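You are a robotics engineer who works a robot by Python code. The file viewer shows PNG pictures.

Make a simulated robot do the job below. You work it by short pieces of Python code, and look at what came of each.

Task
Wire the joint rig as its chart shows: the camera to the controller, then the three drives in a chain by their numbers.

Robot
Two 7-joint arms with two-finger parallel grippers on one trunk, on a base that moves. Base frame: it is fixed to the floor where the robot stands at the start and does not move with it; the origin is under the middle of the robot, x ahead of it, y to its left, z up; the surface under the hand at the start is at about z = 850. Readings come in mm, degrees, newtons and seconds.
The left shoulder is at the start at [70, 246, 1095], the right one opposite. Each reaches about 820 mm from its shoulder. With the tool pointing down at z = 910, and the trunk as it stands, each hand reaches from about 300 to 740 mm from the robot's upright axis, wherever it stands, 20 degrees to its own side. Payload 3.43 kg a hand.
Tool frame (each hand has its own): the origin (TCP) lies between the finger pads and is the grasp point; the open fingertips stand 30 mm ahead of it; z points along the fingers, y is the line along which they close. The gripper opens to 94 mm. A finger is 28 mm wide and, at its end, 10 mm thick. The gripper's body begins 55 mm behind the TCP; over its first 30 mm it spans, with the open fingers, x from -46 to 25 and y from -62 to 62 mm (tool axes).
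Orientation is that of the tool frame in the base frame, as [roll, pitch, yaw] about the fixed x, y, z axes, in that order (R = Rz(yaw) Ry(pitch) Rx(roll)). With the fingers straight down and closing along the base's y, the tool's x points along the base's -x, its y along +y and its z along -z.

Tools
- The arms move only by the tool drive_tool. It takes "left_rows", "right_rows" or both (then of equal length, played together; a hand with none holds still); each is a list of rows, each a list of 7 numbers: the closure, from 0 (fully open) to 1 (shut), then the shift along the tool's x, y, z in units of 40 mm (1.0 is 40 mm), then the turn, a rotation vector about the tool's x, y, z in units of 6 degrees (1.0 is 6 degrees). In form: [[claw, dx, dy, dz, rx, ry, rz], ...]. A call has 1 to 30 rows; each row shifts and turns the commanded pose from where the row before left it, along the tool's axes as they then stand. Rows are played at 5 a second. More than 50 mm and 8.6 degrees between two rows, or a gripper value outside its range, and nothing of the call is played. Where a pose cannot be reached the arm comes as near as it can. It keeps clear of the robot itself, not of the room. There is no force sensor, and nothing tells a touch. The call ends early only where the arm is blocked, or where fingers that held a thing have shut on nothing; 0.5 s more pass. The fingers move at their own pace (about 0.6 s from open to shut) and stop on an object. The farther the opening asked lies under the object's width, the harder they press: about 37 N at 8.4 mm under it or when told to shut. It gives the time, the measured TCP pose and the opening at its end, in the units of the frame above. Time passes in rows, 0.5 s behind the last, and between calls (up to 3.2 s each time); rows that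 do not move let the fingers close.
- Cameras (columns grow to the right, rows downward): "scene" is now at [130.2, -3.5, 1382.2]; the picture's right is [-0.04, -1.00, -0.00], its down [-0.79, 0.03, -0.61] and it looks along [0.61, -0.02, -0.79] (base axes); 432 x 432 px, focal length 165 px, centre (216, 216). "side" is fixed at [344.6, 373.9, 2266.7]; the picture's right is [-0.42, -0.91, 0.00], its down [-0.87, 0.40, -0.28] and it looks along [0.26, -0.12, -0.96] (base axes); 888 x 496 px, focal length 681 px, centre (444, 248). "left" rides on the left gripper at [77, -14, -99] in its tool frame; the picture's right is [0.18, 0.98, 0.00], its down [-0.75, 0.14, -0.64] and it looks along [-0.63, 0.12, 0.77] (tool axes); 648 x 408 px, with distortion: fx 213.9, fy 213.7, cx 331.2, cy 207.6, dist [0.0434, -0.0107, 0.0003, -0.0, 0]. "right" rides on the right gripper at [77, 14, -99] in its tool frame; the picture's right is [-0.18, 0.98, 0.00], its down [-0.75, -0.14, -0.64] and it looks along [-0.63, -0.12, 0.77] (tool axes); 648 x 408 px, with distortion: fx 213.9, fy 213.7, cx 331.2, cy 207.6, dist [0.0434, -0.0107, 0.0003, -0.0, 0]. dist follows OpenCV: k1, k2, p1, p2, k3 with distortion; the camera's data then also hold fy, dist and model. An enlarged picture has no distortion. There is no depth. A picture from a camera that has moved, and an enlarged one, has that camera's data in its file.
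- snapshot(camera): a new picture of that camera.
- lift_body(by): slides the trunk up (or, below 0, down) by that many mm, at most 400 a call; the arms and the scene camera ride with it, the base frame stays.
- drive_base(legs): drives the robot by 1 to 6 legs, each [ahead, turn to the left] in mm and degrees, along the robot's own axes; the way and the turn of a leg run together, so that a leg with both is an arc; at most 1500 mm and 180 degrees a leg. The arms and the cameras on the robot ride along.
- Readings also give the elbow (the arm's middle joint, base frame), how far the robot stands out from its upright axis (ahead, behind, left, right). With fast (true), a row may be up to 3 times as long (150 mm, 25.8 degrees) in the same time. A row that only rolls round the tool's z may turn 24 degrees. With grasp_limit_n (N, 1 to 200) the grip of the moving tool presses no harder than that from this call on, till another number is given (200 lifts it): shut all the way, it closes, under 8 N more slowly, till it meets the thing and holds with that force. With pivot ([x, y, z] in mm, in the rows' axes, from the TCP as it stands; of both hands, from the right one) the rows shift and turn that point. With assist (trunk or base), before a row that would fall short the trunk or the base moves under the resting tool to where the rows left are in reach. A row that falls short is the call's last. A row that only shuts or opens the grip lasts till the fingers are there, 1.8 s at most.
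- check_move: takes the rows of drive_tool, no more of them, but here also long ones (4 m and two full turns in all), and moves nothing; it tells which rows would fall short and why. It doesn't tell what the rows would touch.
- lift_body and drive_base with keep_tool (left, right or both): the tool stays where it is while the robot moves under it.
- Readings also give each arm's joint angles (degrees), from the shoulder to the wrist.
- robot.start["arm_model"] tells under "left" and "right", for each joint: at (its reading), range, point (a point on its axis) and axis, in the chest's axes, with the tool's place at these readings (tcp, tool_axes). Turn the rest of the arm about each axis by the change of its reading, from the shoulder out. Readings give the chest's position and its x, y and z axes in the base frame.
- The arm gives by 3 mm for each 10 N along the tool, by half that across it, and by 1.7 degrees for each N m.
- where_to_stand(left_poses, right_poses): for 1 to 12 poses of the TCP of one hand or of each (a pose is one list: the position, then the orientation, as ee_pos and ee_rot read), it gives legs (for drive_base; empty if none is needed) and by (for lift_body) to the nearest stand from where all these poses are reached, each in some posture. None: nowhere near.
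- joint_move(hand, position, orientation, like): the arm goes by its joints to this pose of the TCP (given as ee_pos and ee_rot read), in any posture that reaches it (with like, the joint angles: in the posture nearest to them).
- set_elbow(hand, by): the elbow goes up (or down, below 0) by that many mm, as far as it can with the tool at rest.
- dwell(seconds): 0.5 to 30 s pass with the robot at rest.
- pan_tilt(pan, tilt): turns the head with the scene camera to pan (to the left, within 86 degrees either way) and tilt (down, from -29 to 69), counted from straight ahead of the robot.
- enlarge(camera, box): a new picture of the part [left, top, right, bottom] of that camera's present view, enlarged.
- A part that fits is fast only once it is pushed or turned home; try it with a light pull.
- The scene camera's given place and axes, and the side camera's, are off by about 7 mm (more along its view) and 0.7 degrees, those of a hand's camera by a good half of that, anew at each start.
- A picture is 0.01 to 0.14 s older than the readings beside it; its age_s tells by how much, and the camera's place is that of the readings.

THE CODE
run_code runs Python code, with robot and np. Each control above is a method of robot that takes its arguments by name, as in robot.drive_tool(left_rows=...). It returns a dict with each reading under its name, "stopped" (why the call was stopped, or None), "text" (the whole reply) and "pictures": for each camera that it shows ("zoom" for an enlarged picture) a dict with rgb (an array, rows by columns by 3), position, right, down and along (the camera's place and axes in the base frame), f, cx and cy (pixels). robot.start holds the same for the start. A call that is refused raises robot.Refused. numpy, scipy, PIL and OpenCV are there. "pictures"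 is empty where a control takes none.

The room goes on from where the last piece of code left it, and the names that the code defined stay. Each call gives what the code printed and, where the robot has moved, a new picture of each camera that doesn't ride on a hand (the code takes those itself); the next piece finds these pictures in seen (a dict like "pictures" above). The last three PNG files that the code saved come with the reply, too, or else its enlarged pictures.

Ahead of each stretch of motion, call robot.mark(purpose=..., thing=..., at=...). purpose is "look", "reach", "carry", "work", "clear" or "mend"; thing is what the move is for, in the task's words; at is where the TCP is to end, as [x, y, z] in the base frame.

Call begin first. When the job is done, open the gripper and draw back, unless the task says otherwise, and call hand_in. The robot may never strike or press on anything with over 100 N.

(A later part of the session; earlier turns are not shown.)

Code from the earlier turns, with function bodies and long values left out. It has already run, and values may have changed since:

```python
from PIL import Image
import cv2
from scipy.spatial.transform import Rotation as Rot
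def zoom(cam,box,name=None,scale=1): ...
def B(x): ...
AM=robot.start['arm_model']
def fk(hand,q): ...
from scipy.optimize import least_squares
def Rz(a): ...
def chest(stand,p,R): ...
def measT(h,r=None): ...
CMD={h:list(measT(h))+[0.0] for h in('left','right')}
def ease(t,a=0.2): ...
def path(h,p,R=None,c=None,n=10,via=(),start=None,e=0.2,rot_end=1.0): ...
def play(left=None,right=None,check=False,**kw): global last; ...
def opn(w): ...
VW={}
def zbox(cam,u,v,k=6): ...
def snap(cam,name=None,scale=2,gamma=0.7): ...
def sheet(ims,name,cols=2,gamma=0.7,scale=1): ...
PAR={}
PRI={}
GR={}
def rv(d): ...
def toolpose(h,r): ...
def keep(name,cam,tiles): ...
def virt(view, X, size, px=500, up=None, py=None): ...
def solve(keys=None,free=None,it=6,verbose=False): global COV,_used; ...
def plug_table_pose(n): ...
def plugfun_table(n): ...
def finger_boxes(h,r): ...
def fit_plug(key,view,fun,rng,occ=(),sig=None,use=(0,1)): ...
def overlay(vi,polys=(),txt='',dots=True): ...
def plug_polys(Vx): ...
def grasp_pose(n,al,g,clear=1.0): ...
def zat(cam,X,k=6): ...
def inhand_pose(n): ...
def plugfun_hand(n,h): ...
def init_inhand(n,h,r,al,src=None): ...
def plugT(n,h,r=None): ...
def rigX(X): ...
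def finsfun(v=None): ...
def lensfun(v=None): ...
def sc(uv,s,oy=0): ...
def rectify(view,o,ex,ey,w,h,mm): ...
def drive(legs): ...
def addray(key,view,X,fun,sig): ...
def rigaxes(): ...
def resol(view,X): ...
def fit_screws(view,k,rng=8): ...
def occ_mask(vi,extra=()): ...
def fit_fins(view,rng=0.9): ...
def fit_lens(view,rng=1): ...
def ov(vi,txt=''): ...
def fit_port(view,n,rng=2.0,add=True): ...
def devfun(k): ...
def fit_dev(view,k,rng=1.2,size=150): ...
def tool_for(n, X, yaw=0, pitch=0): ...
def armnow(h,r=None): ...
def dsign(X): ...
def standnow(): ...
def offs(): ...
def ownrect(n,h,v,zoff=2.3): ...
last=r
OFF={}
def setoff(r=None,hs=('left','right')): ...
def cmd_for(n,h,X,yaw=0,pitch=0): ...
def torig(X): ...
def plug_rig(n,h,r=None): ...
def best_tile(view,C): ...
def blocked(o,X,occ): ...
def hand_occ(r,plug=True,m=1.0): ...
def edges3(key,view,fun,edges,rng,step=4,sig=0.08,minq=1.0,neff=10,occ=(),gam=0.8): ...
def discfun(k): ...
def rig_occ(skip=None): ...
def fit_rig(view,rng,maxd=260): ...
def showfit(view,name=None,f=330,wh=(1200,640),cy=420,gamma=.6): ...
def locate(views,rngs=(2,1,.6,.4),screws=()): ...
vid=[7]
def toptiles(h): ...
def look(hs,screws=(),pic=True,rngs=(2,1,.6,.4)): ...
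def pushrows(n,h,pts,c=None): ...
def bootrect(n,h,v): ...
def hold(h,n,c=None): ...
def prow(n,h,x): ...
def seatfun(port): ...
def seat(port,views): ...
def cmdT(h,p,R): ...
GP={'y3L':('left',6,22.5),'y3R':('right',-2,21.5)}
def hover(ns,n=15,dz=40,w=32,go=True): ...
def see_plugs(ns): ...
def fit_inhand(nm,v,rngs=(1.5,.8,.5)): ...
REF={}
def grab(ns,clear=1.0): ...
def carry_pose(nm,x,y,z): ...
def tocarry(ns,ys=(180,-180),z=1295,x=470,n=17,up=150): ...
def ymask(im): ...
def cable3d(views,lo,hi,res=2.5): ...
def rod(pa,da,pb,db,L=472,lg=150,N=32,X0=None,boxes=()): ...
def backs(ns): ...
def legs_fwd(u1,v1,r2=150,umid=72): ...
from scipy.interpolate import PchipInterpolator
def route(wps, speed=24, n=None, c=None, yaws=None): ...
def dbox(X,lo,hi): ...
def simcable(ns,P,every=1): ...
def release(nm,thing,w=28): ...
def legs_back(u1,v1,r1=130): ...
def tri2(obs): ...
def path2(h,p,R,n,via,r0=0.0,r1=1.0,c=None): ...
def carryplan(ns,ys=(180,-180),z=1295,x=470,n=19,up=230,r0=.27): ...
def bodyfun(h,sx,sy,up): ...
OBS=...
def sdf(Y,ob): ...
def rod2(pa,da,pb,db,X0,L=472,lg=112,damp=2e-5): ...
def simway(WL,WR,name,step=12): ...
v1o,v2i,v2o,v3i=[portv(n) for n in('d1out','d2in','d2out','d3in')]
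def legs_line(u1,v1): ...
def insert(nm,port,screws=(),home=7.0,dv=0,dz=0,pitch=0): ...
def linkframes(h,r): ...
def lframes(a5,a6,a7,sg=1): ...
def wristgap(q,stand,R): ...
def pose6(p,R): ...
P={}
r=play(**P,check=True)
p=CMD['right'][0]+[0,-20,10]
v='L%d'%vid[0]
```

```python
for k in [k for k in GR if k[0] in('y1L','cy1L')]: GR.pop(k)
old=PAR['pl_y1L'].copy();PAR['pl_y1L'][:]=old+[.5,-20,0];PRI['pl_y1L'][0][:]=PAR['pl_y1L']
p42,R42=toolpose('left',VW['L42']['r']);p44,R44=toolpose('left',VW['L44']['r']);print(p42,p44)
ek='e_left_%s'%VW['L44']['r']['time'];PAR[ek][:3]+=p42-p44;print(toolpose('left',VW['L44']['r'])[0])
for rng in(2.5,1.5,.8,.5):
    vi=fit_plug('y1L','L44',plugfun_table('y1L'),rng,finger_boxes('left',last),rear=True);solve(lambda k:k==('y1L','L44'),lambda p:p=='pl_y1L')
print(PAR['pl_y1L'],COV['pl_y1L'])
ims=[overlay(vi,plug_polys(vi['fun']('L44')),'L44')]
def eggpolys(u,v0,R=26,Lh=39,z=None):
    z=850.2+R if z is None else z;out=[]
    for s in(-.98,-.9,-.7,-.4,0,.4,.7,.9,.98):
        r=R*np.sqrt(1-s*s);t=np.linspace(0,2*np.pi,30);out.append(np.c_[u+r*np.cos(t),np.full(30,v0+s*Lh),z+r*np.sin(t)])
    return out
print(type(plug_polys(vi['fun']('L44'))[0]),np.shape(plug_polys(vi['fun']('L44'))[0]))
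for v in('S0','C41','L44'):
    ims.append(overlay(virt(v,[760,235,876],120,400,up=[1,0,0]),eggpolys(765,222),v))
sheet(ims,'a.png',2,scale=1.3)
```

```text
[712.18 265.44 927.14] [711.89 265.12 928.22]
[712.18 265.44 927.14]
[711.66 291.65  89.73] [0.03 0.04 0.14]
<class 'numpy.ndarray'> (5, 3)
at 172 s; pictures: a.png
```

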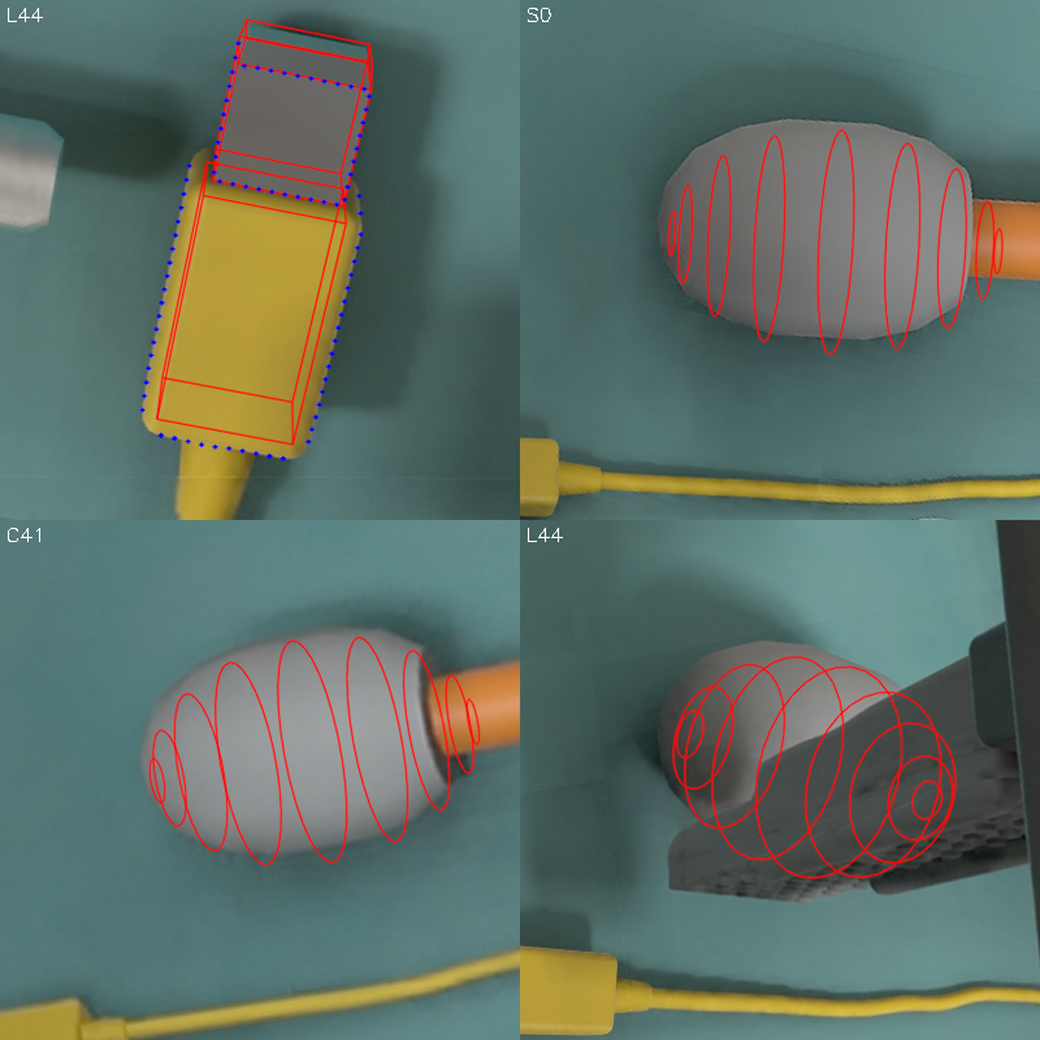

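```python
GP['y1L']=('left',5.0,30.7)
p,R=grasp_pose('y1L',5.0,30.7,0.8)
robot.mark(purpose='reach',thing='left plug of the last yellow lead',at=B(p).tolist())
pc,Rc=cmdT('left',p+[0,0,4],R)
play(left=path('left',pc,Rc,opn(24),5,via=[pc+[0,0,30]],rot_end=.6))
see_plugs(['y1L'])
pt,Rt=toolpose('left',last);print('true-target',pt-p,np.degrees(Rot.from_matrix(Rt@R.T).as_rotvec()))
snap('left','b.png',2,.6);
```

```text
t 173.5 stopped None chest [ 174.46   21.56 1248.6 ] base [171.7, -22.2, -13.3]
  left [710.86 263.14 887.9 ] err [ 0.43 -0.15  1.27] rot [-0.17  0.09  0.13] w 23.7 q [114.  12.  12.  84. -10. -38. -71.] elb [ 508.  330. 1339.]
  right [ 715.06 -206.88  892.8 ] err [-0.85  1.39 -0.8 ] rot [0.1  0.01 0.1 ] w 14.9 q [117.   6.   7.  86. -11. -37. -64.] elb [ 522. -242. 1353.]
y1L [ 0.53  1.31 -0.73  0.01 -0.    0.  ] [0.07 0.13 0.23 0.1  0.1  0.08]
left true-cmd [0.68 1.17 0.14] [-0.3  -0.05  0.25]
true-target [-0.42  1.23  4.6 ] [-0.23 -0.04  0.27]
at 174 s; pictures: scene, side, a.png, b.png
```

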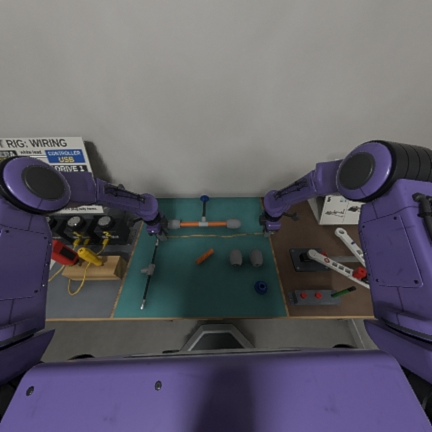

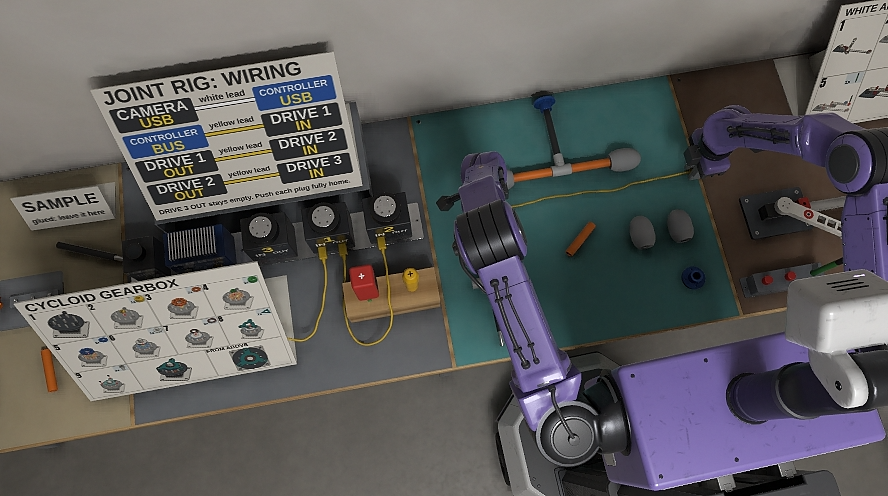

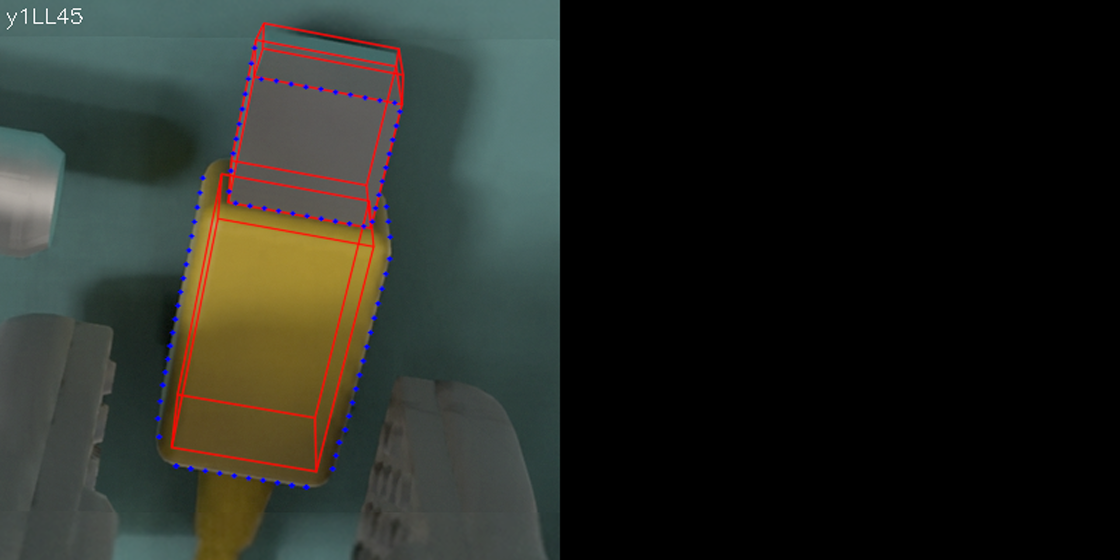

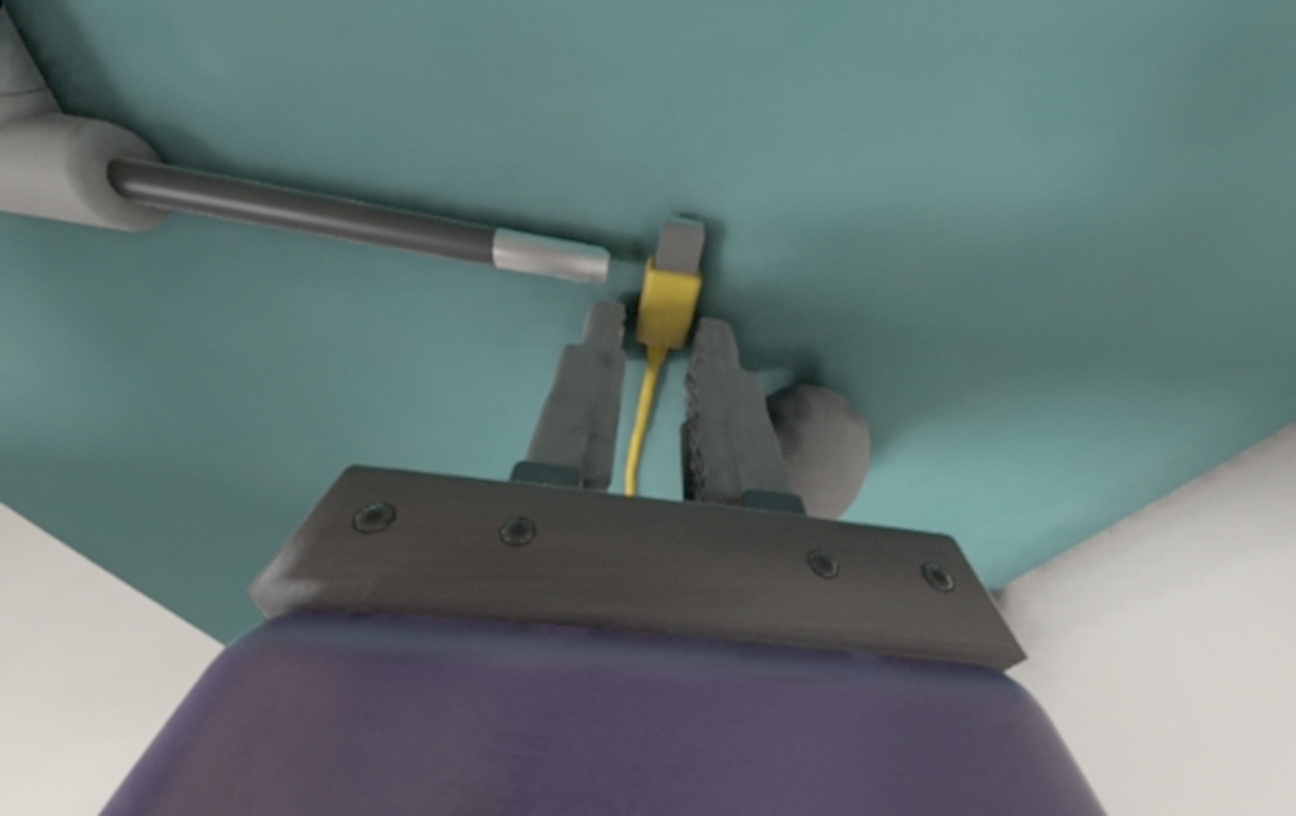

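```python
nm='y1L';h='left';al=5.0
pc,Rc=cmdT('left',*grasp_pose('y1L',5.0,30.7,0.8))
play(left=path('left',pc,Rc,opn(24),2)+[(pc,Rc,1.0)])
vid[0]+=1;v='L%d'%vid[0];keep(v,h,[zbox(h,330,135),zbox(h,330,172)]);REF[nm]=v
init_inhand(nm,h,last,al);p=CMD[h][0]+OFF[h][0];R=OFF[h][1]@CMD[h][1];x=R.T@(plug_table_pose(nm)[0]-p);print('by readings',PAR['ih_'+nm][:3],'by command',x)
PRI['ih_'+nm][0][2]=PAR['ih_'+nm][2]=(x[2]+PAR['ih_'+nm][2])/2;PRI['ih_'+nm][1][:]=[1,.5,.5,.5,.6,1]
sheet([fit_inhand(nm,v,(2,1.2,.8,.5))],'a.png',1,scale=1.8)
```

```text
t 174.8 stopped None chest [ 174.46   21.56 1248.6 ] base [171.7, -22.2, -13.3]
  left [710.67 262.26 881.  ] err [-0.18  0.2  -1.03] rot [0.2  0.04 0.  ] w 14.9 q [113.  11.  12.  84. -10. -38. -71.] elb [ 511.  325. 1335.]
  right [ 715.06 -206.88  892.8 ] err [-0.85  1.39 -0.8 ] rot [0.1  0.01 0.1 ] w 14.9 q [117.   6.   7.  86. -11. -37. -64.] elb [ 522. -242. 1353.]
by readings [31.18  0.   22.22] by command [30.58 -0.   23.56]
y1L in hand [29.72 -0.38 22.67  0.04  4.61  0.21] [0.15 0.04 0.34 0.36 0.32 0.23]
at 175 s; pictures: scene, side, a.png
```

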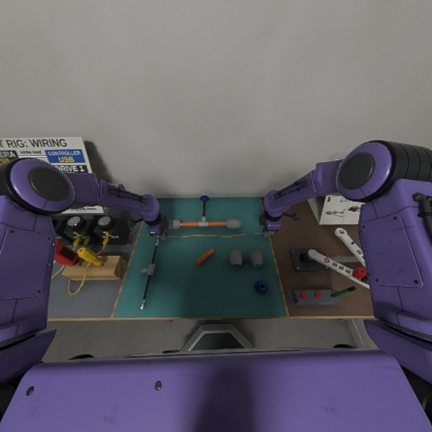

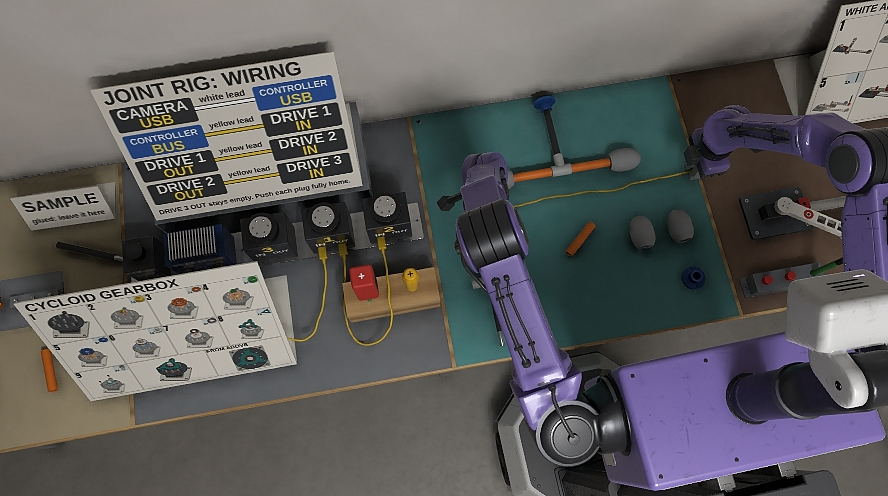

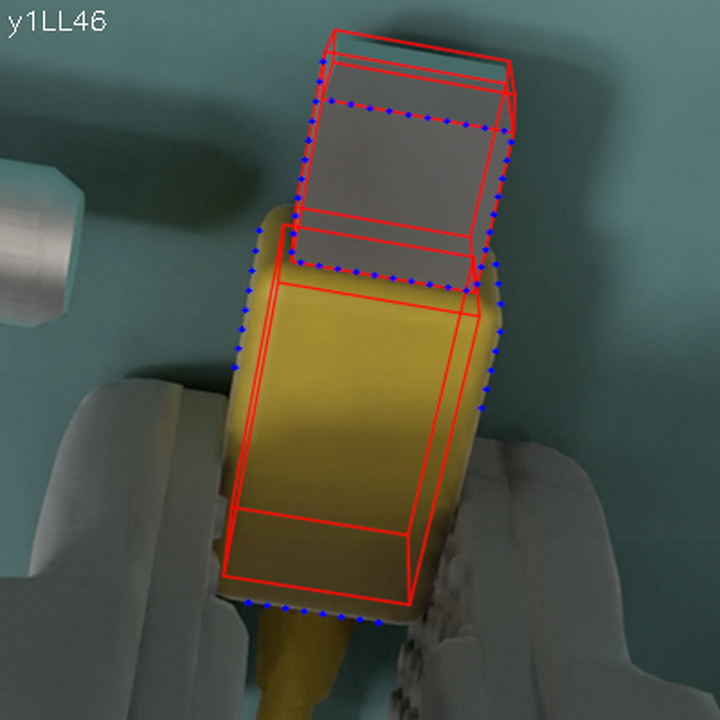

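```python
def ikq2(stand,p,R,q2,q0=(110,15,45,98,-45,-62,-94)):
    pc,Rc=chest(stand,p,R);lo,hi=np.array(AM['left']['range']).T
    def f(q):
        P,A,t,Rt,_=fk('left',q);return np.r_[t-pc,200*Rot.from_matrix(Rt@Rc.T).as_rotvec(),q[1]-q2]
    s=least_squares(f,np.array(q0,float),bounds=(lo,hi));return s.x,np.linalg.norm(s.fun)
print(AM['left']['range'])
for st in[(200,660,0,1249),(200,700,0,1249),(220,740,0,1249)]:
    for X,pit in[([-16,v3i,0],0),([-16,v3i,0],1.5),([-16,v3i,30],0),([-10,v3i,0],0)]:
        p,R=tool_for('y1L',X,0,pit);o=[]
        for q2 in(0,10,20,30):
            q,e=ikq2(st,p,R,q2);o.append((q2,round(q[2]),wristgap(q,st,R).tolist()))
        print(st[:2],X[0],X[2],pit,o)
WL=[[0,-200,400],[-5,-205,200],[-17,-205,110],[-19,-205,45],[-18,-160,25],[-16,v3i,8],[-16,v3i,0]]
WR=[[0,-590,400],[-5,-600,200],[-17,-600,110],[-20,-595,45],[-20,-520,25],[-18,v2o-10,8],[-16,v2o,0]]
X=simway(WL,WR,'a.png');print(X[::3].round())
```

```text
[[-66.0, 170.0], [-23.0, 147.0], [-147.0, 147.0], [2.0, 144.0], [-164.0, 164.0], [-164.0, 164.0], [-172.0, 172.0]]
(200, 660) -16 0 0 [(0, 26, [-2.6, -3.9]), (10, 34, [0.5, -2.0]), (20, 45, [2.7, 1.1]), (30, 63, [1.4, 5.4])]
(200, 660) -16 0 1.5 [(0, 26, [1.4, 0.3]), (10, 34, [4.8, 2.1]), (20, 45, [6.9, 5.9]), (30, 64, [6.2, 10.6])]
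(200, 660) -16 30 0 [(0, 26, [-4.9, -0.5]), (10, 34, [-1.0, 0.8]), (20, 44, [1.2, 4.0]), (30, 61, [1.2, 6.5])]
(200, 660) -10 0 0 [(0, 26, [2.6, -0.4]), (10, 34, [6.0, 2.4]), (20, 46, [7.9, 6.3]), (30, 64, [6.6, 11.0])]
(200, 700) -16 0 0 [(0, 33, [-0.2, -2.6]), (10, 43, [2.7, 0.6]), (20, 58, [3.5, 5.3]), (30, 90, [-16.2, 6.0])]
(200, 700) -16 0 1.5 [(0, 33, [4.0, 1.5]), (10, 43, [7.1, 5.3]), (20, 58, [8.1, 10.3]), (30, 90, [-16.2, 10.6])]
(200, 700) -16 30 0 [(0, 33, [-1.6, 0.1]), (10, 43, [0.4, 3.5]), (20, 56, [2.1, 6.6]), (30, 90, [-0.4, 5.9])]
(200, 700) -10 0 0 [(0, 33, [5.0, 1.5]), (10, 43, [8.1, 5.7]), (20, 58, [8.7, 10.8]), (30, 90, [-16.1, 11.7])]
(220, 740) -16 0 0 [(0, 41, [3.7, 0.7]), (10, 52, [4.9, 6.0]), (20, 75, [3.1, 5.8]), (30, 90, [-16.2, 3.5])]
(220, 740) -16 0 1.5 [(0, 41, [7.9, 5.2]), (10, 53, [9.8, 10.8]), (20, 76, [3.8, 10.5]), (30, 90, [-16.2, 8.6])]
(220, 740) -16 30 0 [(0, 41, [1.2, 3.4]), (10, 52, [3.1, 6.5]), (20, 72, [1.9, 6.0]), (30, 90, [-0.9, 5.7])]
(220, 740) -10 0 0 [(0, 41, [9.0, 5.7]), (10, 53, [10.5, 11.5]), (20, 76, [2.8, 11.5]), (30, 90, [-16.2, 9.5])]
least gaps: red, nose, yellow, sign top [ 0.  0.  0. 51.] [16 25 21 16] 46
[[638. 749. 895.]
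 [603. 745. 893.]
 [570. 733. 887.]
 [542. 712. 882.]
 [520. 685. 879.]
 [504. 654. 882.]
 [496. 620. 890.]
 [496. 587. 901.]
 [504. 555. 915.]
 [519. 525. 927.]
 [541. 499. 933.]
 [568. 476. 930.]
 [595. 462. 913.]
 [625. 457. 895.]]
at 175 s; pictures: a.png
```

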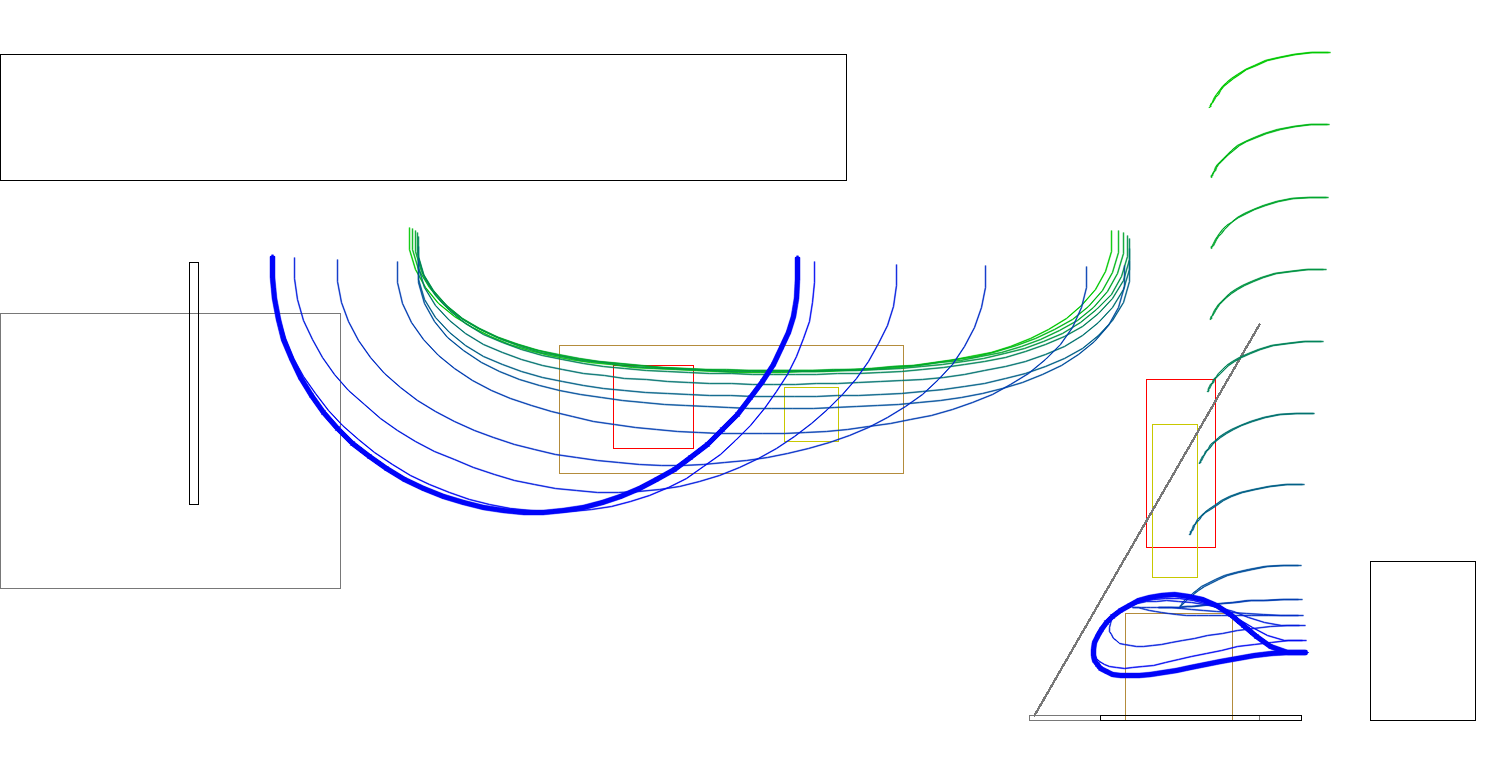

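```python
print(OBS,PAR['p_red'],PAR['p_yel'])
OBS0=list(OBS)
I3=np.eye(3);Z3=np.zeros(3)
OBS[:]=OBS0+[(Z3,I3,(500,525,900),(558,549,965)),(Z3,I3,(500,437,900),(554,461,945)),(Z3,I3,(531,515,960),(577,559,1077)),(Z3,I3,(535,434,940),(565,464,1047))]
def simway2(WL,WR,name,step=12):
    WL=np.array(WL,float);WR=np.array(WR,float);d=np.maximum(np.linalg.norm(np.diff(WL,axis=0),axis=1),np.linalg.norm(np.diff(WR,axis=0),axis=1));s=np.r_[0,np.cumsum(d)]
    fl,fr=PchipInterpolator(s,WL),PchipInterpolator(s,WR);X=None;out=[]
    ss=np.linspace(0,s[-1],int(s[-1]/step)+1)
    im=np.full((760,1700,3),255,np.uint8);top=lambda P:np.c_[(850-P[:,1])*1.8,(780-P[:,0])*1.8].astype(np.int32);sd=lambda P:np.c_[1150+(P[:,0]-400)*1.5,(1330-P[:,2])*1.5].astype(np.int32)
    for lo,hi,c in[((517,398,850),(588,589,921),(180,140,60)),((531,515,965),(577,559,1077),(255,0,0)),((570,530,950),(594,545,968),(255,0,0)),((535,434,945),(565,464,1047),(200,200,0)),((453,711,850),(606,900,853),(120,120,120)),((680,430,850),(750,900,956),(0,0,0)),((500,790,850),(634,795,853),(0,0,0))]:
        for f in(top,sd): q=f(np.array([lo,hi]));cv2.rectangle(im,tuple(map(int,q[0])),tuple(map(int,q[1])),c,1)
    cv2.polylines(im,[sd(np.array([[456,0,853],[606,0,1114]]))],False,(120,120,120),2)
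    for i,t in enumerate(ss):
        A,Bb=fl(t),fr(t);ea,eb=-Rz(A[3])[:,0],-Rz(Bb[3])[:,0];a,b=rigX(A[:3])+26*ea,rigX(Bb[:3])+26*eb
        if X is None: X=rod(a,ea,b,eb,472,112,N=40)
        else: w=np.linspace(0,1,41)[:,None];X=X+(1-w)*(a-X[0])+w*(b-X[-1])
        X=rod2(a,ea,b,eb,X);Y=np.vstack([X,(X[1:]+X[:-1])/2])
        out.append([dbox(Y,(531,515,960),(577,559,1077)).min(),dbox(Y,(570,530,950),(594,545,968)).min(),dbox(Y,(535,434,940),(565,464,1047)).min(),dbox(Y,(590,711,1095),(606,1131,1115)).min(),np.linalg.norm(a-b),(A[2]+895-X[:,2].min())])
        if i%3==0 or i==len(ss)-1:
            k=i/len(ss)
            for f in(top,sd): cv2.polylines(im,[f(X)],False,(0,int(200*(1-k)),int(255*k)),3 if i==len(ss)-1 else 1,cv2.LINE_AA)
    print(np.round(out)[::3]);print('least gaps: red, nose, yellow, sign top',np.min(out,0).round(),np.argmin(out,0),len(ss));Image.fromarray(im).save(name);return X
WL=[[-10,-215,350,50],[-10,-215,200,50],[-16,-215,100,48],[-19,-205,45,30],[-18,-185,25,8],[-17,-150,14,0],[-16,v3i,0,0]]
WR=[[-10,-695,350,-50],[-10,-695,200,-50],[-12,-693,100,-48],[-16,-650,45,-35],[-20,-575,25,-20],[-20,-490,12,-6],[-16,v2o,0,0]]
X=simway2(WL,WR,'a.png');print(X[::3].round())
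```

```text
[(array([0., 0., 0.]), array([[1., 0., 0.],
       [0., 1., 0.],
       [0., 0., 1.]]), (517, 398, 800), (588, 589, 921)), (array([453., 711., 853.]), array([[ 0.87,  0.  ,  0.5 ],
       [ 0.  ,  1.  ,  0.  ],
       [-0.5 ,  0.  ,  0.87]]), (-8, 0, -20), (3, 420, 301)), (array([634., 790., 853.]), array([[ 0.96, -0.  , -0.29],
       [ 0.  ,  1.  , -0.  ],
       [ 0.29,  0.  ,  0.96]]), (-80, -3, -50), (0, 12, 215)), (array([0., 0., 0.]), array([[1., 0., 0.],
       [0., 1., 0.],
       [0., 0., 1.]]), (680, 430, 800), (750, 1016, 956))] [ 554.85  538.02 1076.33] [ 550.46  450.26 1046.43]
[[135. 243. 157. 156. 440.  46.]
 [100. 207. 121. 128. 440.  46.]
 [ 67. 171.  87. 104. 440.  46.]
 [ 38. 135.  55.  89. 440.  46.]
 [ 29. 100.  36.  87. 440.  46.]
 [ 28.  64.  35.  93. 440.  46.]
 [ 25.  28.  32. 111. 440.  45.]
 [ 21.   6.  29. 134. 439.  44.]
 [ 34.  24.  44. 157. 428.  54.]
 [ 61.  56.  74. 170. 413.  66.]
 [ 85.  82.  86. 175. 395.  74.]
 [107.  97.  81. 179. 376.  67.]
 [110.  98.  78. 182. 359.  62.]
 [110.  98.  64. 185. 343.  58.]
 [104.  96.  59. 191. 322.  52.]
 [ 93.  89.  63. 198. 300.  45.]]
least gaps: red, nose, yellow, sign top [ 21.   2.  26.  87. 292.  42.] [21 22 22 11 46 46] 47
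[[638. 749. 895.]
 [603. 751. 893.]
 [568. 753. 887.]
 [536. 744. 876.]
 [516. 720. 863.]
 [516. 686. 855.]
 [534. 656. 853.]
 [559. 631. 853.]
 [582. 604. 853.]
 [595. 572. 853.]
 [595. 537. 858.]
 [591. 504. 868.]
 [598. 473. 884.]
 [625. 457. 895.]]
at 175 s; pictures: a.png
```

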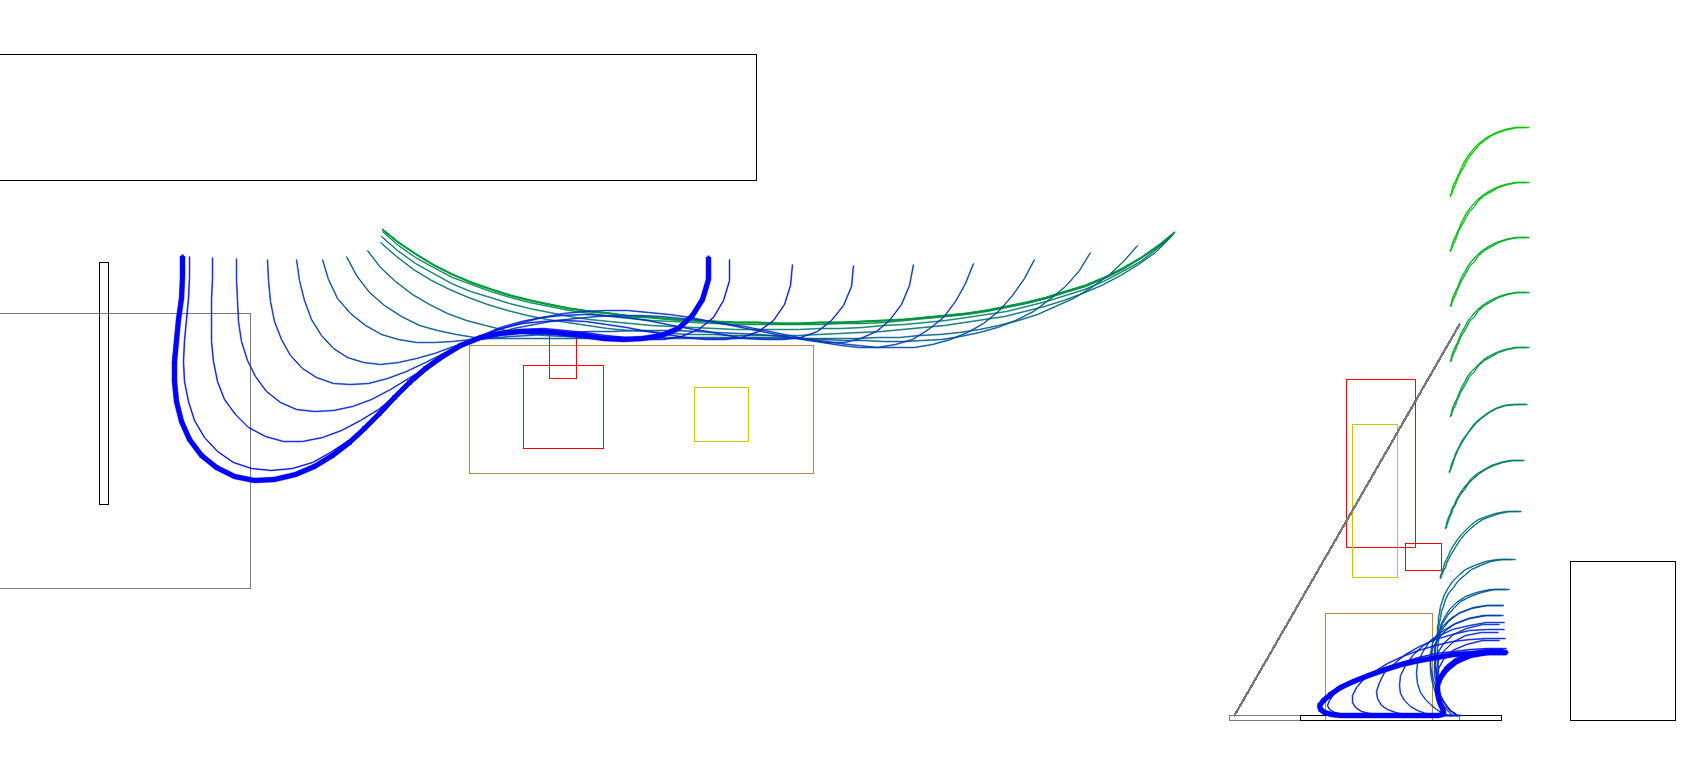

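```python
def state5(nm):
    h=GP[nm][0];R=OFF[h][1]@CMD[h][1];q,Q=inhand_pose(nm);p=CMD[h][0]+OFF[h][0]+R@q
    e=Rot.from_matrix(rv([0,0,-PAR['rig'][3]])@R@Q).as_euler('xyz',degrees=True);return np.r_[torig(p),e[2],e[1],e[0]]
def pose5(nm,x):
    q,Q=inhand_pose(nm);R=rv([0,0,PAR['rig'][3]+x[3]])@rv([0,x[4],0])@rv([x[5],0,0])@Q.T;return rigX(x[:3])-R@q,R
def route5(wps,n,wy=2.5):
    W0={nm:np.array([state5(nm)]+[list(x)+[0]*(6-len(x)) for x in l],float) for nm,l in wps.items()}
    d=np.max([np.linalg.norm(np.diff(w,axis=0)*[1,1,1,wy,wy,wy],axis=1) for w in W0.values()],0);s=np.r_[0,np.cumsum(d)];P={};XS={}
    for nm,w in W0.items():
        h=GP[nm][0];f=PchipInterpolator(s/s[-1],w);XS[nm]=np.array([f(ease(i/n,.15)) for i in range(1,n+1)])
        P[h]=[(*cmdT(h,*pose5(nm,x)),CMD[h][2]) for x in XS[nm]]
    if len(XS)==2:
        bk=lambda x:x[:3]-26*Rz(x[3])[:,0]
        print('between backs',[round(np.linalg.norm(bk(a)-bk(b))) for a,b in zip(*XS.values())])
    return P,XS
a,b=state5('y1L'),state5('y1R');print(a,b)
vc=torig([650,21.5,0])[1]
P,XS=route5({'y1L':[[a[0]-3,a[1]-4,a[2]+60,87],[-20,vc+245,325,62]],'y1R':[[b[0]-3,b[1]+6,a[2]+62,-87],[-20,vc-245,325,-62]]},15)
print(XS['y1L'].round(),XS['y1R'].round())
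r=play(**P,check=True)
if 'every row' in r['text']:
    robot.mark(purpose='carry',thing='yellow lead to DRIVE 2 OUT and DRIVE 3 IN',at=B(tool_for('y1L',[-16,v3i,0])[0]).tolist())
    play(**P)
    vid[0]+=1;ims=[]
    for nm in('y1L','y1R'):
        h=GP[nm][0];v=h[0].upper()+str(vid[0]);keep(v,h,[zbox(h,330,135),zbox(h,330,172)])
        ims.append(overlay(virt(v,plugT(nm,h,last)[0]-5*plugT(nm,h,last)[1][:,0],45,500),plug_polys(plugfun_hand(nm,h)(v)),v))
    sheet(ims,'a.png',2)
print(legs_fwd(210,740,umid=88))
```

```text
[  33.16 -581.43  -38.03   90.15    0.39    0.06] [   39.29 -1098.61   -29.33   -88.94     0.13    -0.09]
between backs [464, 460, 456, 454, 452, 450, 449, 447, 446, 445, 444, 444, 444, 444, 444]
[[  33. -582.  -32.   90.    0.    0.]
 [  32. -583.  -12.   89.    0.    0.]
 [  31. -585.   16.   87.    0.    0.]
 [  28. -587.   45.   86.    0.    0.]
 [  26. -589.   74.   84.    0.    0.]
 [  23. -591.  103.   82.    0.    0.]
 [  19. -593.  131.   80.    0.    0.]
 [  15. -595.  160.   77.    0.    0.]
 [  10. -597.  188.   75.    0.    0.]
 [   5. -599.  216.   73.    0.    0.]
 [  -1. -600.  245.   70.    0.    0.]
 [  -7. -602.  273.   67.    0.    0.]
 [ -14. -604.  300.   65.    0.    0.]
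 [ -18. -606.  319.   63.    0.    0.]
 [ -20. -606.  325.   62.    0.    0.]] [[   39. -1098.   -24.   -89.     0.    -0.]
 [   38. -1095.    -7.   -88.     0.    -0.]
 [   37. -1093.    19.   -87.     0.    -0.]
 [   34. -1093.    46.   -86.     0.     0.]
 [   32. -1093.    73.   -84.     0.     0.]
 [   28. -1093.   100.   -83.     0.     0.]
 [   24. -1093.   127.   -81.     0.     0.]
 [   19. -1093.   155.   -79.     0.     0.]
 [   14. -1093.   183.   -76.     0.     0.]
 [    8. -1093.   211.   -74.     0.     0.]
 [    2. -1094.   240.   -71.     0.     0.]
 [   -5. -1095.   269.   -68.     0.     0.]
 [  -13. -1095.   298.   -65.     0.     0.]
 [  -18. -1096.   318.   -63.     0.     0.]
 [  -20. -1096.   325.   -62.     0.     0.]]
left_rows 15 max mm 29.09015579139175 max deg 2.7863382589896832
right_rows 15 max mm 30.408328766017515 max deg 3.1534006195408777
every row is in reach
t 178.4 stopped None chest [ 174.43   21.66 1248.6 ] base [171.7, -22.2, -13.3]
  left [ 643.87  241.79 1247.2 ] err [-0.56  1.11  2.33] rot [-0.12  0.04 -0.15] w 14.9 q [163.  21.  20.  98.   5. -88. -72.] elb [ 339.  364. 1503.]
  right [ 648.98 -205.78 1248.8 ] err [1.99 2.05 0.92] rot [ 0.   -0.04  0.26] w 14.9 q [168.  18.  15. 102.   1. -85. -72.] elb [ 335. -302. 1514.]
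[[np.float64(-136.9026878253639), np.float64(88.71156779127811)], [np.float64(684.7408908415395), 0], [191.63715186897738, -90]]
at 178 s; pictures: scene, side, a.png
```

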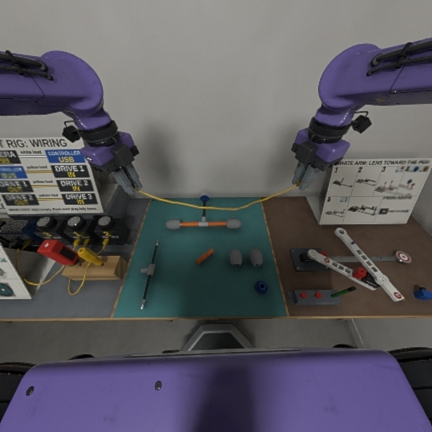

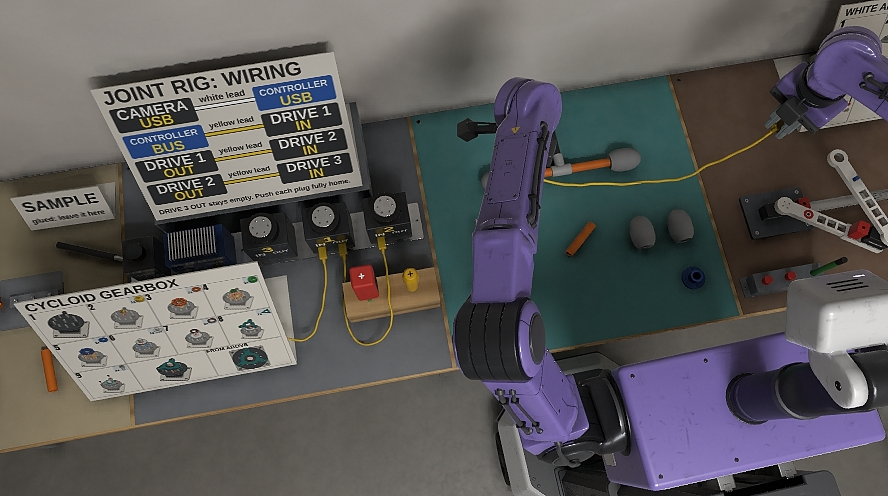

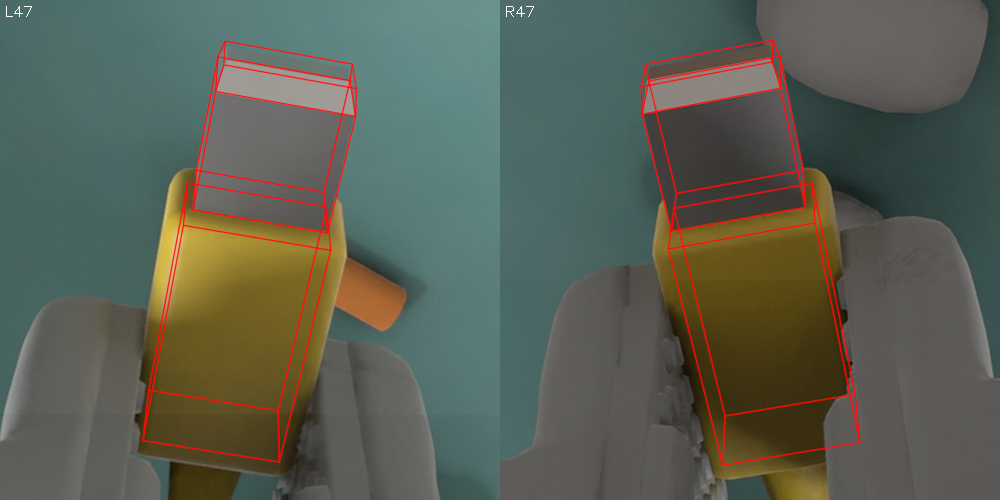

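```python
robot.mark(purpose='carry',thing='yellow lead to DRIVE 2 OUT and DRIVE 3 IN',at=B(tool_for('y1L',[-16,v3i,0])[0]).tolist())
drive(legs_fwd(210,740,umid=88));print(standnow())
```

```text
t 190.2 stopped None chest [ 194.36  733.93 1248.8 ] base [372.8, 665.3, -13.2]
  left [ 665.58  952.76 1245.  ] err [ 0.51  1.36 -0.07] rot [-0.08  0.12  0.03] w 14.9 q [163.  21.  20.  98.   5. -88. -72.] elb [ 363. 1077. 1502.]
  right [ 668.48  504.93 1247.1 ] err [ 2.32  2.04 -0.98] rot [0.18 0.06 0.15] w 14.9 q [168.  18.  15. 102.   1. -85. -72.] elb [ 355.  410. 1515.]
heading 1.1007753960278868 [-829.0, 11.0]
(np.float64(194.3559725461313), np.float64(733.9257291685906), np.float64(1.1007753960278868), np.float64(1248.8))
at 190 s; pictures: scene, side
```

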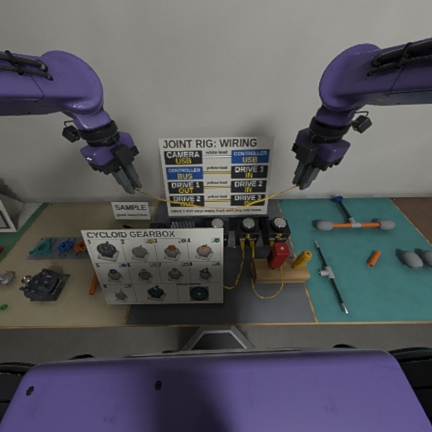

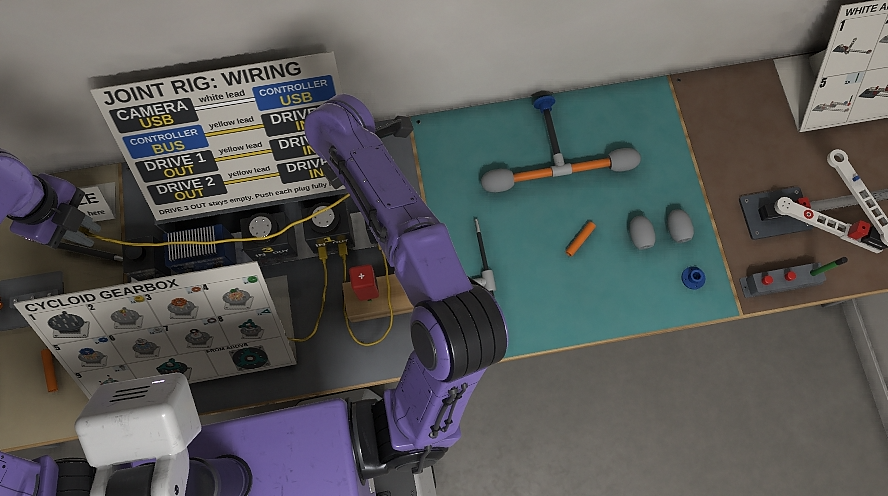

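```python
vid[0]+=1;k=vid[0]
keep('S%d'%k,'side',[zoom('side',[0,100,444,348])]);keep('C%d'%k,'scene',[zoom('scene',[108,100,324,316])])
for h in('left','right'):
    p,R=measT(h,last);OFF[h]=(p-CMD[h][0],R@CMD[h][1].T)
o=[]
for nm in('y1L','y1R'):
    p,R=plugT(nm,GP[nm][0],last);o+=[p-26*R[:,0],-R[:,0]]
X=rod(*o,472,112);print(X[16],o)
sheet([overlay(virt(v,X[16],560,800,up=[1,0,0],py=300),[X],v) for v in('S%d'%k,'C%d'%k)],'b.png',1,scale=1.3)
a,b=state5('y1L'),state5('y1R');print(a,b)
WL=[[0,-60,300,62],[6,-205,215,62],[0,-222,130,62],[-21,-222,92,58],[-22,-212,48,32],[-20,-195,28,6],[-17,-155,14,0],[-16,v3i,0,0]]
WR=[[0,-552,300,-62],[6,-697,215,-62],[6,-714,130,-62],[-5,-712,92,-60],[-14,-670,52,-42],[-20,-590,30,-22],[-20,-500,14,-6],[-16,v2o,0,0]]
X=simway2([a[:4]]+WL,[b[:4]]+WR,'a.png')
```

```text
[ 624.8   731.88 1169.32] [array([ 666.14,  954.57, 1220.02]), array([-0.48, -0.88, -0.  ]), array([ 666.19,  509.16, 1221.13]), array([-0.46,  0.89,  0.  ])]
[ -1.93 104.97 325.05  61.59  -0.11   0.26] [  -0.61 -386.33  326.04  -62.33    0.13   -0.09]
[[140. 237. 206.  56. 445.  52.]
 [125. 224. 190.  56. 446.  52.]
 [111. 210. 172.  56. 446.  52.]
 [ 98. 197. 154.  58. 446.  52.]
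 [ 88. 185. 136.  62. 446.  52.]
 [ 80. 175. 121.  67. 446.  52.]
 [ 71. 162. 104.  73. 446.  52.]
 [ 63. 148.  89.  77. 446.  52.]
 [ 59. 134.  77.  83. 446.  52.]
 [ 59. 117.  69.  93. 446.  52.]
 [ 60.  93.  67. 101. 446.  52.]
 [ 58.  64.  65. 115. 446.  52.]
 [ 50.  38.  58. 130. 446.  51.]
 [ 32.  15.  40. 146. 445.  48.]
 [ 35.  25.  44. 163. 433.  49.]
 [ 58.  52.  69. 171. 418.  61.]
 [ 81.  77.  83. 174. 399.  74.]
 [103.  96.  82. 178. 378.  69.]
 [109.  98.  79. 181. 363.  63.]
 [110.  98.  68. 185. 348.  58.]
 [107.  97.  59. 191. 329.  52.]
 [ 97.  93.  61. 197. 307.  46.]]
least gaps: red, nose, yellow, sign top [ 29.  10.  36.  55. 292.  42.] [41 40 41  4 65 65] 66
at 190 s; pictures: b.png, a.png
```

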